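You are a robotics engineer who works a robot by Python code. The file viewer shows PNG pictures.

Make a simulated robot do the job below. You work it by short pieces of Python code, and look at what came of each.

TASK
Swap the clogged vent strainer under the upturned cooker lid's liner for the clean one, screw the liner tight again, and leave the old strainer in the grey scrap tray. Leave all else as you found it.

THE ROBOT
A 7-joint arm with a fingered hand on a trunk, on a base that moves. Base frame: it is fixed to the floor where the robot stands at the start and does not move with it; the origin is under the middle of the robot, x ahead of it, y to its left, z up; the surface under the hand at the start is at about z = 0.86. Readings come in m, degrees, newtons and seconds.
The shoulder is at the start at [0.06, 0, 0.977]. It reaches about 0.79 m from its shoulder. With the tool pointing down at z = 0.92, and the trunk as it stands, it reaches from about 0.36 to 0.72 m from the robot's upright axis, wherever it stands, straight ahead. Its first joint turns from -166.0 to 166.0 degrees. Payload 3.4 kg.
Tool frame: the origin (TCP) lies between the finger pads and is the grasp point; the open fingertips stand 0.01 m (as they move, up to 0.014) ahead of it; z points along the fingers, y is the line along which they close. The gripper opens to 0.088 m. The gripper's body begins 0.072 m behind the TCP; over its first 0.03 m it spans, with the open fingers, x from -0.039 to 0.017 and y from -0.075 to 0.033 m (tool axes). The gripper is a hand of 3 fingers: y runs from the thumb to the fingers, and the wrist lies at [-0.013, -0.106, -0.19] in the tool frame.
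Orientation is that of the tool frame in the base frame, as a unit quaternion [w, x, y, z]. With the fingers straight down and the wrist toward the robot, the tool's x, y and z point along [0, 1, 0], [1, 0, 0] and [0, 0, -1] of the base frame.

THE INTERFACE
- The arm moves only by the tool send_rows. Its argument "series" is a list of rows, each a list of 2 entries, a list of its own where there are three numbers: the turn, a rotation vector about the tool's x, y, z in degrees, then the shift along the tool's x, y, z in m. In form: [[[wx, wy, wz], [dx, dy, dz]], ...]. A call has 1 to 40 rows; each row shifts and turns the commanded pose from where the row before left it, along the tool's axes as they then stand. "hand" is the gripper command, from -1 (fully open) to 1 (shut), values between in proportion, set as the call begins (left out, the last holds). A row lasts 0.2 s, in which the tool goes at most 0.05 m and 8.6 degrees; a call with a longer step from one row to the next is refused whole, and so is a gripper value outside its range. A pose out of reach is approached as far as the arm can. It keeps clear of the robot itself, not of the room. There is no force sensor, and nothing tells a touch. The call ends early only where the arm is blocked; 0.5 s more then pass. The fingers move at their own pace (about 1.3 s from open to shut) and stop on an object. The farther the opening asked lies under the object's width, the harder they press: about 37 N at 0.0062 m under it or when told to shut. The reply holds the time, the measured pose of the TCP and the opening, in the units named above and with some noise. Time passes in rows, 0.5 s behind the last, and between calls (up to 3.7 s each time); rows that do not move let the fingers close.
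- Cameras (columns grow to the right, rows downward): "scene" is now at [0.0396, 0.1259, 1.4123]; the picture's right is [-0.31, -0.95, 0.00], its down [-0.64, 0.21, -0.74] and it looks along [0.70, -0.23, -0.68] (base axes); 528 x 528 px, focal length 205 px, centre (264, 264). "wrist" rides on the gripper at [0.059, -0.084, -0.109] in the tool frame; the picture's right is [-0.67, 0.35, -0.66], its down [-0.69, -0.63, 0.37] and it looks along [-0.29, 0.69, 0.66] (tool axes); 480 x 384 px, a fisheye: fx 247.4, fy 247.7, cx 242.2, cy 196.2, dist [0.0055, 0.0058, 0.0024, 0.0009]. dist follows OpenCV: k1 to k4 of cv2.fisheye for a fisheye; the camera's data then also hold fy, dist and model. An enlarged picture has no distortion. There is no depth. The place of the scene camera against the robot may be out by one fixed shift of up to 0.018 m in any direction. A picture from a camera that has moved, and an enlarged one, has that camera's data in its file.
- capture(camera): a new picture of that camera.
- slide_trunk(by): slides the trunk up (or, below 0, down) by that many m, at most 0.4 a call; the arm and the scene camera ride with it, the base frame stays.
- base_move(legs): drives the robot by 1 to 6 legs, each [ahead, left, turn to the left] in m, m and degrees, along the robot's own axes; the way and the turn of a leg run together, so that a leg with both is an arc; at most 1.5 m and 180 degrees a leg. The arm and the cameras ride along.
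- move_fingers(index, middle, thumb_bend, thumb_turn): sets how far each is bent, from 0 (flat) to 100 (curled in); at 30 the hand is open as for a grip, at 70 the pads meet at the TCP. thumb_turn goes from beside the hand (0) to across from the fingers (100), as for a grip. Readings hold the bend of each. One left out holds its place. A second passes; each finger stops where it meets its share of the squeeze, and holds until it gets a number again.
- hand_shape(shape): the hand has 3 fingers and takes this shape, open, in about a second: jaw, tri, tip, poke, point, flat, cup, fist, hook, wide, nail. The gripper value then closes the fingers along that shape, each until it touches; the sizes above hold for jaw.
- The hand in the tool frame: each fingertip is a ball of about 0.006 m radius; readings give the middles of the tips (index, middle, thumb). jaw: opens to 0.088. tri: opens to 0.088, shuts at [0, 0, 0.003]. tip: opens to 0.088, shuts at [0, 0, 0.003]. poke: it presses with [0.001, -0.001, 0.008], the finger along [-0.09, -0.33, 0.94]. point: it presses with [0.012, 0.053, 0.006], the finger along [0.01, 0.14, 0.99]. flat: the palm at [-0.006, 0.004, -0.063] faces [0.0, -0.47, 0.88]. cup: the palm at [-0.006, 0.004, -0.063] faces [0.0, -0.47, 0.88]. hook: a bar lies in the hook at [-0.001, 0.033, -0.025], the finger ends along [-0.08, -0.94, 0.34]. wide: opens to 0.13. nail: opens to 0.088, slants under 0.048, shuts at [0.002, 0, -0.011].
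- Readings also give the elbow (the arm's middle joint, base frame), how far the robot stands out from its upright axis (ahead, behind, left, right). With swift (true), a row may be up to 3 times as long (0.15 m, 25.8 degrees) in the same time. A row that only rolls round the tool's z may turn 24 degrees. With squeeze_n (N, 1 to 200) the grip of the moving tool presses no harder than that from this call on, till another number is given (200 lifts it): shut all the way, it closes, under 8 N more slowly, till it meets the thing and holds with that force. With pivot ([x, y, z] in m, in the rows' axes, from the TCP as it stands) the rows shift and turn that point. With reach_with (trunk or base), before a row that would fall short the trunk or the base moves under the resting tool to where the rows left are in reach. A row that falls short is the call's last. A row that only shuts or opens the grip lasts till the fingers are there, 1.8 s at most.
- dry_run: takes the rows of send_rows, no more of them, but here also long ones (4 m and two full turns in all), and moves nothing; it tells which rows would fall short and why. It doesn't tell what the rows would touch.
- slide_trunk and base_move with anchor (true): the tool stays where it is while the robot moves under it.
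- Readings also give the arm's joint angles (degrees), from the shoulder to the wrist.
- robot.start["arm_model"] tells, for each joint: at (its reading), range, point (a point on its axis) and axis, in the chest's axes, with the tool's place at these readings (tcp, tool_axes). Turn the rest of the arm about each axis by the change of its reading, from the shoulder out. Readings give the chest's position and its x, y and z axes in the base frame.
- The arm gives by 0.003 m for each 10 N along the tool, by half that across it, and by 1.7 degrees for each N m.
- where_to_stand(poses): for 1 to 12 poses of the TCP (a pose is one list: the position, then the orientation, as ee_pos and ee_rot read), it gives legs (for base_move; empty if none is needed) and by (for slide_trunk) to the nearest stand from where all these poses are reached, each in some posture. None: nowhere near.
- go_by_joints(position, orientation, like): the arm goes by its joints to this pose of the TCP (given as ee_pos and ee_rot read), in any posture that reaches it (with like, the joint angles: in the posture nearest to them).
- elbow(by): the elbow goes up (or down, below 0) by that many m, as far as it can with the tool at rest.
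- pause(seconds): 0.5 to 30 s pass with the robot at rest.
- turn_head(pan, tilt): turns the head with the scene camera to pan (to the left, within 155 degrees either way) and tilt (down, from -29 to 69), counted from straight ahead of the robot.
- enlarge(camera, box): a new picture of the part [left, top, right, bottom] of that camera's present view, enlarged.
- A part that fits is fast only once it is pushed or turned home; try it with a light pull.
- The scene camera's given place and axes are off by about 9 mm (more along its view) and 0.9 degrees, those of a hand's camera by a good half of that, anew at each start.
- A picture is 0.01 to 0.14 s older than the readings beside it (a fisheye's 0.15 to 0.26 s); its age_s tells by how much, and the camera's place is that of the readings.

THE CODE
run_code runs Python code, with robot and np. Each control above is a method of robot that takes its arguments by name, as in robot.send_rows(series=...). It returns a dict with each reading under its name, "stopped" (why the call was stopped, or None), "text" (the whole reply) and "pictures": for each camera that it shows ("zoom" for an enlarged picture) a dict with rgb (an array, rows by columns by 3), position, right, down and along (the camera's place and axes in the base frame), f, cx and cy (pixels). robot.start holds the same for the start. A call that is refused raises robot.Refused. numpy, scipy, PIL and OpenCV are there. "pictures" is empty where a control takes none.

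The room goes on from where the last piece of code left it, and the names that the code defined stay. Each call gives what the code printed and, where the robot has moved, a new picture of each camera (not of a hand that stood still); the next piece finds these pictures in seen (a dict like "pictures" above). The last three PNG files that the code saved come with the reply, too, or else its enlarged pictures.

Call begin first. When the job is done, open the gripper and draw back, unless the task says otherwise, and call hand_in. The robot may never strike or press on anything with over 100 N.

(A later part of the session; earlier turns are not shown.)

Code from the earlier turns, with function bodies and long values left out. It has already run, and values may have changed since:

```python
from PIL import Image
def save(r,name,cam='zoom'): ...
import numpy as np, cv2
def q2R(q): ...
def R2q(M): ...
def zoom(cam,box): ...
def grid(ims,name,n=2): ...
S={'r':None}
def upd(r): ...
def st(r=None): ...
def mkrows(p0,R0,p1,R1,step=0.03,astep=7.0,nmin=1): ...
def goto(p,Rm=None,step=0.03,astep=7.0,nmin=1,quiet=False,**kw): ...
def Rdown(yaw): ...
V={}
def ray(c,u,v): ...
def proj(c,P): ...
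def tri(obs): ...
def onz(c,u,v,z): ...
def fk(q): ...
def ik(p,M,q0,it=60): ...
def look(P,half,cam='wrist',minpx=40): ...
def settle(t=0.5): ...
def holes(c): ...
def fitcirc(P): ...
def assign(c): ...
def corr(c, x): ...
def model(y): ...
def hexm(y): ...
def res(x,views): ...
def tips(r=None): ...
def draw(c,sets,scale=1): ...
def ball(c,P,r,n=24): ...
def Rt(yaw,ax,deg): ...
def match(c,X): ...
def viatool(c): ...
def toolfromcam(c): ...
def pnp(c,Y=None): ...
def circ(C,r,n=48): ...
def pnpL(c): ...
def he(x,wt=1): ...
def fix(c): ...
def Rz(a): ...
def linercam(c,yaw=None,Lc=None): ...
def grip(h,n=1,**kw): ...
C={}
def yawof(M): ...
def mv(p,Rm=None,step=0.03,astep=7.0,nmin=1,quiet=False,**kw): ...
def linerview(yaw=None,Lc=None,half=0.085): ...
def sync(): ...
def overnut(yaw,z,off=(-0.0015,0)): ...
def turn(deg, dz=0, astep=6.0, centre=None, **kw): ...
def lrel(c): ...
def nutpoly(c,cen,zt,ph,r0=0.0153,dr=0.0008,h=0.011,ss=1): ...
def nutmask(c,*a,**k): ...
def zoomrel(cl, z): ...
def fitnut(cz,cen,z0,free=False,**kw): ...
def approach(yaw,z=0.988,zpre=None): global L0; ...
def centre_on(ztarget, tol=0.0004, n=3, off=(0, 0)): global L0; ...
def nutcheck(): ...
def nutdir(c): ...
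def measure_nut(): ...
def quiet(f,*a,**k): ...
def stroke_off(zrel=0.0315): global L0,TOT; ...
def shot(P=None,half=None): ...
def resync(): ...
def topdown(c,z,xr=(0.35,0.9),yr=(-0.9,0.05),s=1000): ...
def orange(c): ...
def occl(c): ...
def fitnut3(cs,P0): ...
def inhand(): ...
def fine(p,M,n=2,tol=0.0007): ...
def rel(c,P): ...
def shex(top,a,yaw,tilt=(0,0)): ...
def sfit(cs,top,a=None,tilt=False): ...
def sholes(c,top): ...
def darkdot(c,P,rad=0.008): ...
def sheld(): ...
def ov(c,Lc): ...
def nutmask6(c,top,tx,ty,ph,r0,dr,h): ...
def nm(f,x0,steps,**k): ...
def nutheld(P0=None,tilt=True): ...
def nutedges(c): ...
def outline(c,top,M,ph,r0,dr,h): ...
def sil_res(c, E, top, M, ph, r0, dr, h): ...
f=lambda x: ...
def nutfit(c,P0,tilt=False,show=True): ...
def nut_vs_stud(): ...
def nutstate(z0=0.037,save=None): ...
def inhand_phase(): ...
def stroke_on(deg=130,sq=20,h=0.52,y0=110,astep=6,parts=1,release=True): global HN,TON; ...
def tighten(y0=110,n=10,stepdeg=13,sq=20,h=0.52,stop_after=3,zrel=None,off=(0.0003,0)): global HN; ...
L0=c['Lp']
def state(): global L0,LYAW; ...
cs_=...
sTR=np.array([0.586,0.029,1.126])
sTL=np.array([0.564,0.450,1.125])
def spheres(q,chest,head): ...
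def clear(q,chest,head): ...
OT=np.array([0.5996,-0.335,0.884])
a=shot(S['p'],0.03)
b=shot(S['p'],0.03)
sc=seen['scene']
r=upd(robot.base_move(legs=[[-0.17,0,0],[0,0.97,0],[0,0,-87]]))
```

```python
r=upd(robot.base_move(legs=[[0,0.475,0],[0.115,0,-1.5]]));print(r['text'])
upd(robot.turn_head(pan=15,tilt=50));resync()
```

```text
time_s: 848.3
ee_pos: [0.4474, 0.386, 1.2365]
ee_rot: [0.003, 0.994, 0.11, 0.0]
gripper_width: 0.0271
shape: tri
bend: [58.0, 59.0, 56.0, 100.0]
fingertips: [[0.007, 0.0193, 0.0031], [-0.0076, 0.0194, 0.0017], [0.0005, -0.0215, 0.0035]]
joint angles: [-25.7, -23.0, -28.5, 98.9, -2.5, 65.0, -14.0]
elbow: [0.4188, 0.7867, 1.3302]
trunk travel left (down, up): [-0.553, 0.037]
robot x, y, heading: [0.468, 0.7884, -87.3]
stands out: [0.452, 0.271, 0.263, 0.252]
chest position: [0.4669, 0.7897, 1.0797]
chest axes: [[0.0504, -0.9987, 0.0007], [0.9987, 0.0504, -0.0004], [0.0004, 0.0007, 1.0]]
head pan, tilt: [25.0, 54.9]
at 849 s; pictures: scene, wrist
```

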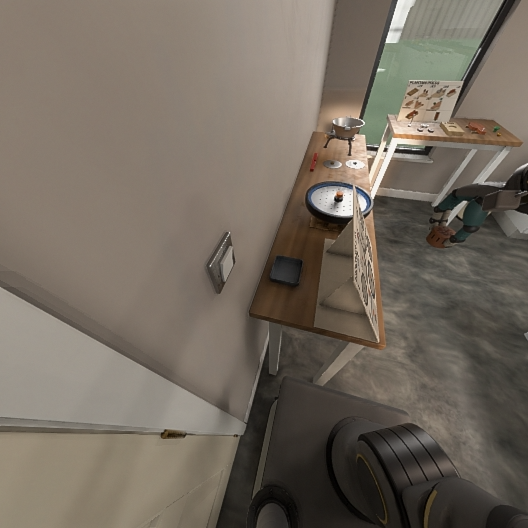

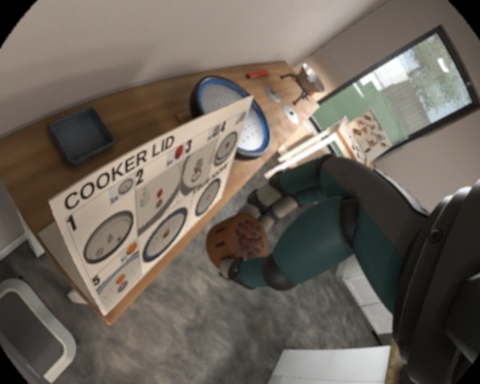

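```python
V['u0']=shot();V['u0z']=shot([0.742,0.266,0.87],0.11)
mv([0.69,0.31,1.23],Rdown(-70),step=0.02);settle();resync()
V['u1']=shot();V['u1z']=shot([0.742,0.266,0.87],0.11)
def clr():
    r=S['r'];ax=np.array(r['chest axes']);hd=np.degrees(np.arctan2(ax[1,0],ax[0,0])) 
    hd=r['robot x, y, heading'][2];q=r['joint angles'];p=fk(q)[0]@Rz(hd).T+r['chest position']
    print('fk err',p-S['p'],'clear',clear(q,np.array(r['chest position']),hd),'elbow',r['elbow'])
clr()
TC=np.array([c_[0] for c_ in cs_])
grid([draw(c,[(proj(c,TC),'red')]) for c in (V['u0z'],V['u1z'])]+[draw(c,[(proj(c,np.array([sTL,sTR,[0.8226,0.467,0.856]])),'red')]) for c in (V['u0'],V['u1'])],'a.png')
```

```text
pos [0.6879 0.3098 1.2307] z [-0.002 -0.    -1.   ] yaw_y -70.2 w 0.026 bend [58.0, 59.0, 57.0, 100.0] J [-33.5, 7.2, -9.8, 73.0, -3.5, 63.2, 7.7] stop None
fk err [-0.0002 -0.0007  0.0006] clear (np.float64(0.148), 'thumb', np.float64(0.079), 'cam') elbow [0.5041, 0.6723, 1.3352]
at 854 s; pictures: scene, wrist, a.png
```

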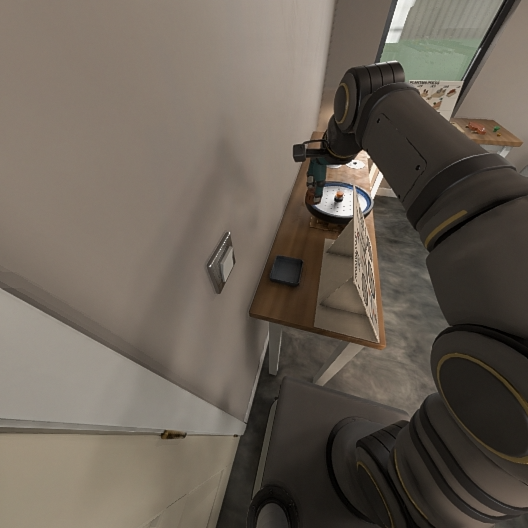

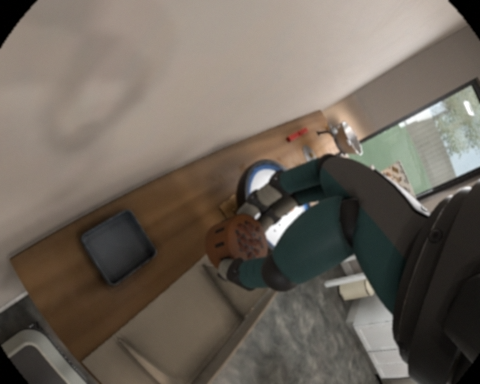

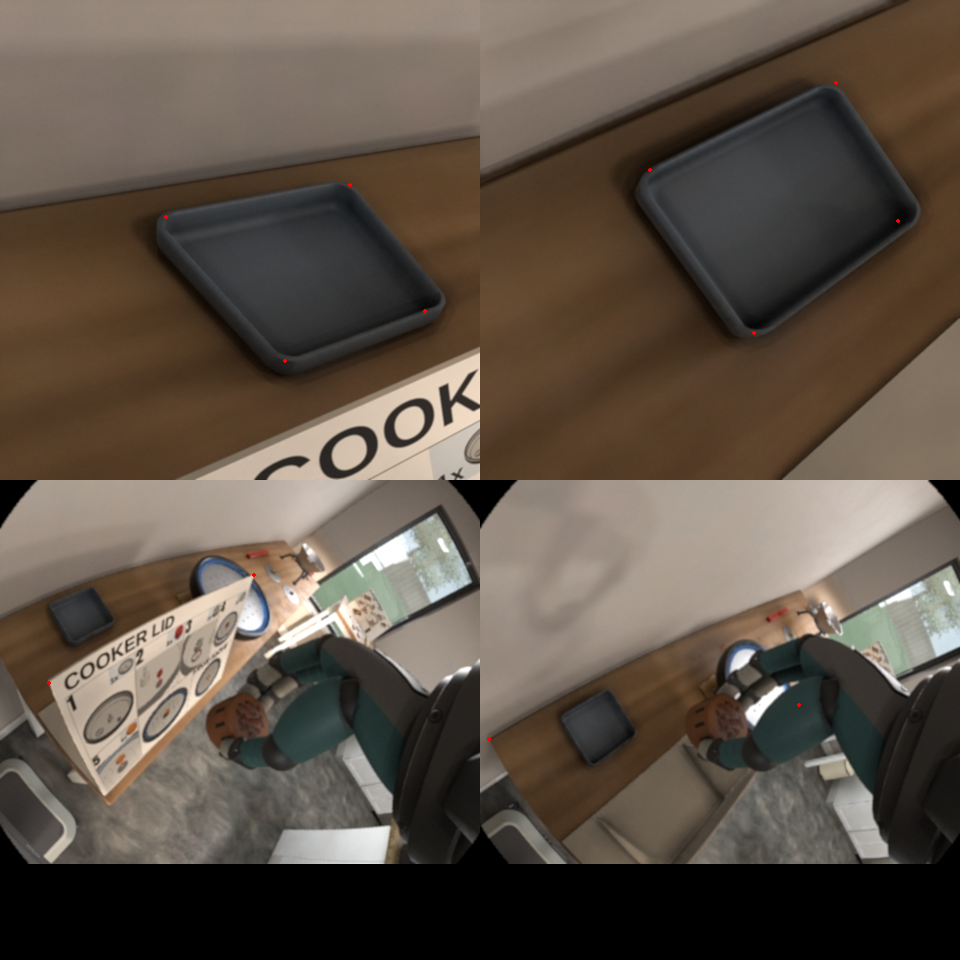

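```python
for p in [[0.725,0.28,1.12],[0.733,0.27,1.02],[0.736,0.268,0.95]]:
    mv(p,Rdown(-70),step=0.02);resync();clr()
```

```text
pos [0.7253 0.28   1.1201] z [-0.002 -0.    -1.   ] yaw_y -70.2 w 0.0265 bend [58.0, 59.0, 56.0, 100.0] J [-34.6, 14.6, -8.6, 84.3, -5.4, 44.9, 12.5] stop None
fk err [-0.0023 -0.0019 -0.0001] clear (np.float64(0.106), 'palm', np.float64(0.045), 'cam') elbow [0.5246, 0.6454, 1.3219]
pos [0.7322 0.2699 1.0204] z [-0.002 -0.    -1.   ] yaw_y -70.2 w 0.0265 bend [59.0, 59.0, 56.0, 100.0] J [-34.8, 21.4, -8.8, 93.9, -6.8, 28.6, 15.5] stop None
fk err [-0.0028 -0.0018 -0.0007] clear (np.float64(0.076), 'wrist', np.float64(0.039), 'cam') elbow [0.542, 0.626, 1.3113]
pos [0.7347 0.2665 0.9484] z [ 0.003 -0.004 -1.   ] yaw_y -69.7 w 0.0265 bend [59.0, 59.0, 56.0, 100.0] J [-35.1, 28.7, -9.1, 97.5, -7.4, 17.7, 17.5] stop None
fk err [-0.0013 -0.0009  0.0001] clear (np.float64(0.051), 'fore', np.float64(0.037), 'cam') elbow [0.5612, 0.602, 1.2933]
at 859 s; pictures: scene, wrist
```

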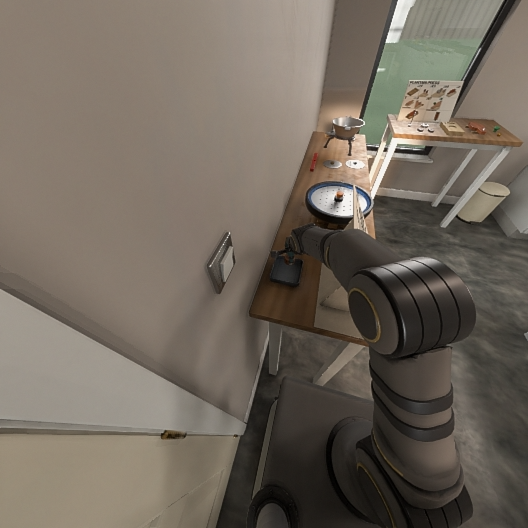

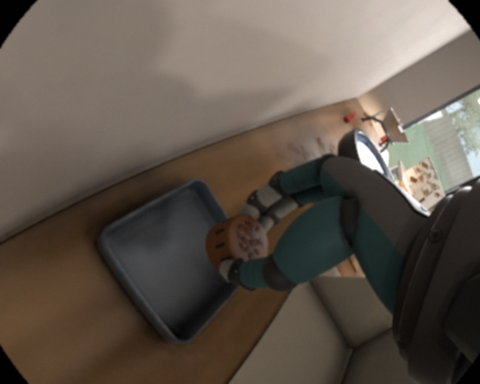

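```python
c=shot();print([onz(c,u,v,0.883) for u,v in [(99,240),(201,181),(180,342)]])
mv([0.738,0.267,0.90],Rdown(-70),step=0.01);resync();clr();a=shot(S['p'],0.05)
mv([0.738,0.267,0.886],Rdown(-70),step=0.003);b=shot(S['p'],0.05);print(b['toolp'])
mv([0.738,0.267,0.8815],Rdown(-70),step=0.0015);d=shot(S['p'],0.05);print(d['toolp']);clr()
grid([a['rgb'],b['rgb'],d['rgb']],'a.png',3)
```

```text
[array([0.787 , 0.3283, 0.883 ]), array([0.7928, 0.2128, 0.883 ]), array([0.6897, 0.3199, 0.883 ])]
pos [0.739  0.2676 0.9005] z [ 0.    -0.002 -1.   ] yaw_y -70.2 w 0.0265 bend [59.0, 59.0, 56.0, 100.0] J [-37.6, 34.9, -11.5, 98.5, -7.6, 11.0, 20.4] stop None
fk err [-0.0029 -0.0006 -0.001 ] clear (np.float64(0.039), 'fore', np.float64(0.033), 'cam') elbow [0.5798, 0.59, 1.2723]
pos [0.7366 0.2666 0.8855] z [-0.003  0.008 -1.   ] yaw_y -69.7 w 0.0265 bend [59.0, 59.0, 56.0, 100.0] J [-36.2, 36.7, -10.3, 98.1, -7.6, 9.8, 19.6] stop None
[0.7371 0.2673 0.8854]
pos [0.7365 0.267  0.8828] z [-0.005  0.003 -1.   ] yaw_y -69.7 w 0.0265 bend [59.0, 59.0, 56.0, 100.0] J [-36.2, 37.2, -10.4, 98.1, -7.6, 9.2, 19.6] stop None
[0.7369 0.2669 0.8837]
fk err [-0.0025 -0.0014  0.0003] clear (np.float64(0.033), 'fore', np.float64(0.036), 'cam') elbow [0.5791, 0.5795, 1.2663]
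at 864 s; pictures: scene, wrist, a.png
```

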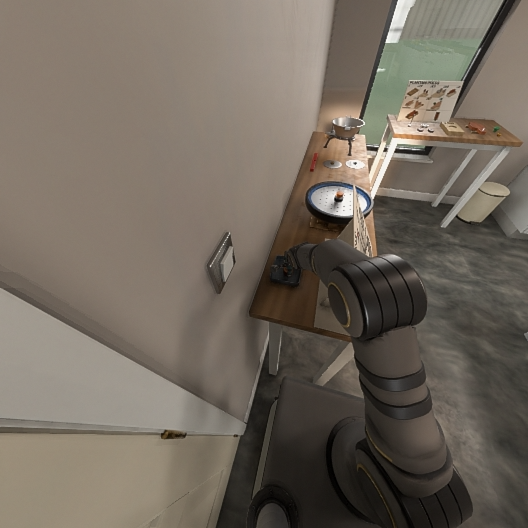

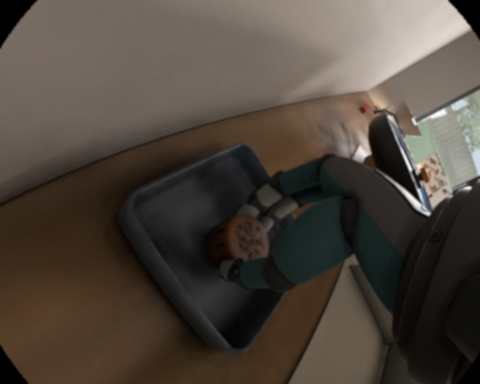

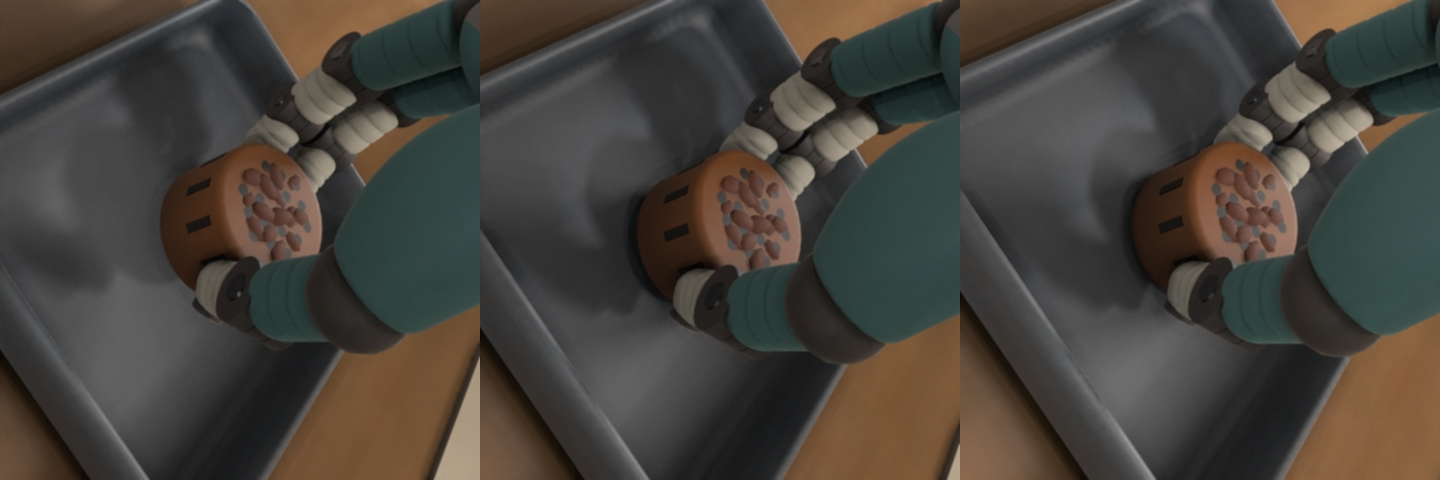

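```python
mv(C['p']+[0,0,-0.0025],step=0.001)
grip(0.15);grip(-0.15);resync()
mv(C['p']+[0,0,0.06],step=0.012,quiet=True);resync();clr();a=shot([0.738,0.267,0.875],0.08)
for p in [[0.733,0.27,1.02],[0.725,0.28,1.12],[0.69,0.31,1.23]]:
    mv(p,Rdown(-70),step=0.025,quiet=True);resync();clr()
grip(-1)
b=shot([0.738,0.267,0.875],0.10)
s1=look([0.738,0.267,0.875],0.1,'scene',minpx=22);s2=look(L0,0.17,'scene',minpx=22)
grid([a['rgb'],b['rgb'],s1['rgb'],s2['rgb']],'a.png')
```

```text
pos [0.7367 0.2667 0.8831] z [-0.003  0.004 -1.   ] yaw_y -69.7 w 0.0272 bend [59.0, 60.0, 56.0, 100.0] J [-36.2, 37.5, -10.4, 97.8, -7.6, 9.1, 19.7] stop None
w 0.0368 [54.0, 54.0, 54.0, 100.0] [[0.0086, 0.0231, 0.0033], [-0.0077, 0.0237, 0.0034], [-0.0004, -0.0262, 0.0035]]
w 0.0506 [47.0, 47.0, 46.0, 100.0] [[0.0073, 0.0314, 0.0028], [-0.0088, 0.0313, 0.0024], [0.0006, -0.0318, 0.003]]
fk err [-0.0023 -0.0019  0.0003] clear (np.float64(0.049), 'fore', np.float64(0.035), 'cam') elbow [0.5617, 0.5958, 1.2903]
fk err [-0.0027 -0.0022  0.0007] clear (np.float64(0.076), 'wrist', np.float64(0.039), 'cam') elbow [0.5386, 0.6278, 1.3113]
fk err [-0.0025 -0.0013 -0.0005] clear (np.float64(0.105), 'palm', np.float64(0.047), 'cam') elbow [0.5239, 0.6486, 1.326]
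fk err [-0.0038 -0.0018  0.0008] clear (np.float64(0.148), 'thumb', np.float64(0.08), 'cam') elbow [0.5054, 0.6732, 1.3351]
w 0.0876 [30.0, 30.0, 33.0, 98.0] [[0.0072, 0.0491, 0.0023], [-0.0076, 0.0495, 0.0026], [0.0013, -0.0499, 0.0003]]
at 875 s; pictures: scene, wrist, a.png
```

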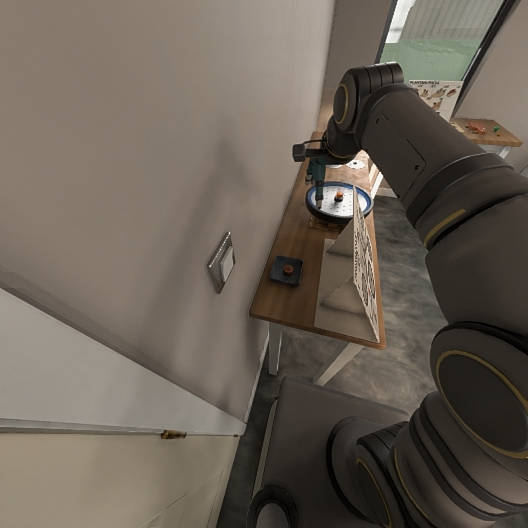

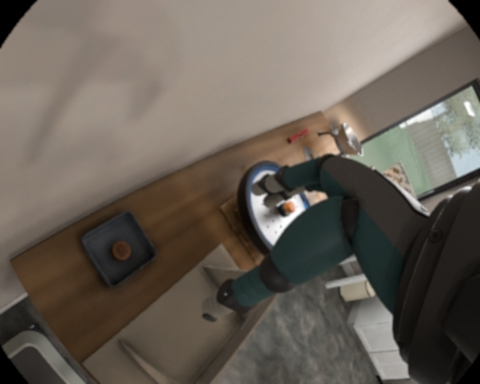

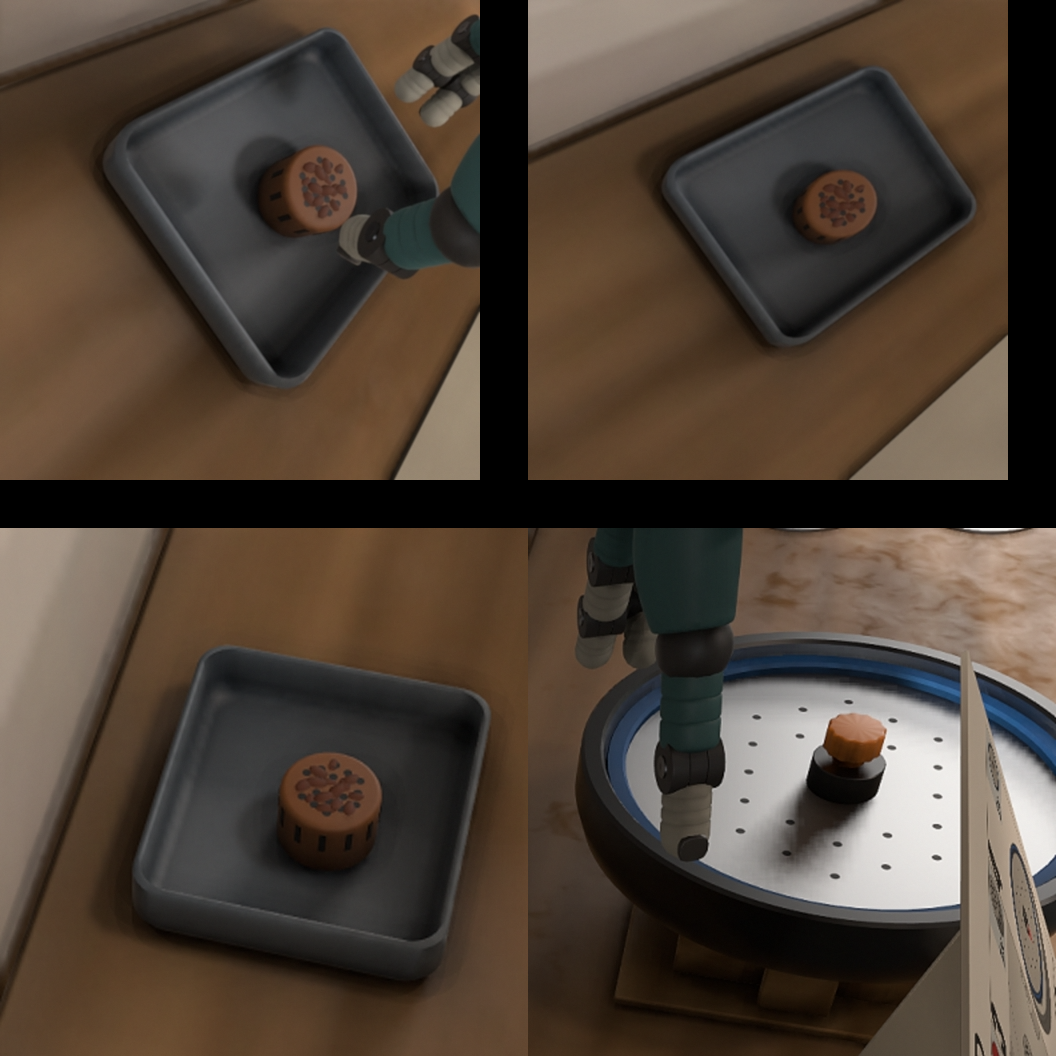

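```python
mv([0.45,0.385,1.26],Rdown(-77),step=0.025)
r=upd(robot.base_move(legs=[[-0.12,0,0]]));st()
settle(1)
Image.fromarray(zoom('scene',[235,100,415,330])['rgb']).save('a.png')
```

```text
pos [0.4479 0.3874 1.2602] z [ 0.004 -0.002 -1.   ] yaw_y -76.9 w 0.0876 bend [30.0, 30.0, 33.0, 98.0] J [-24.0, -20.4, -28.1, 92.6, 0.2, 69.5, -15.7] stop None
pos [0.4402 0.5074 1.2613] z [ 0.002 -0.004 -1.   ] yaw_y -76.9 w 0.0876 bend [30.0, 30.0, 33.0, 98.0] J [-24.0, -20.5, -28.0, 92.7, 0.2, 69.5, -15.7] stop None
at 880 s; pictures: scene, wrist, a.png
```

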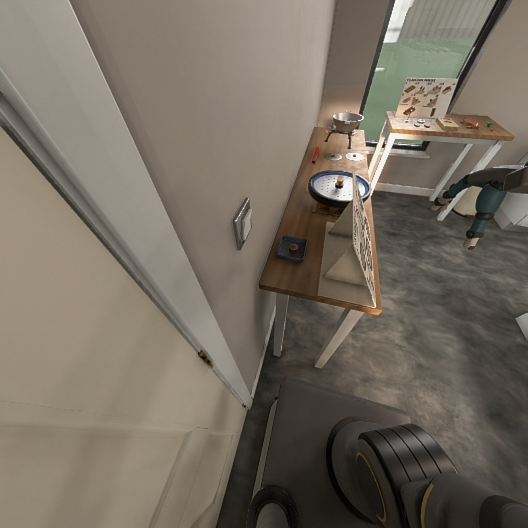

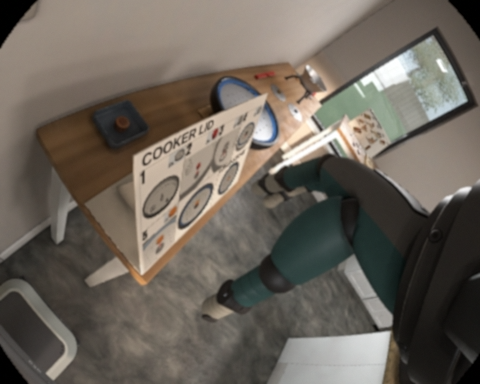

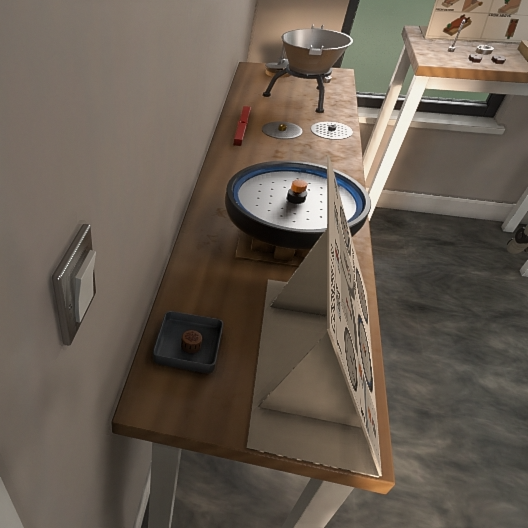

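Request:
hand_in()

```text
Handed in.
```

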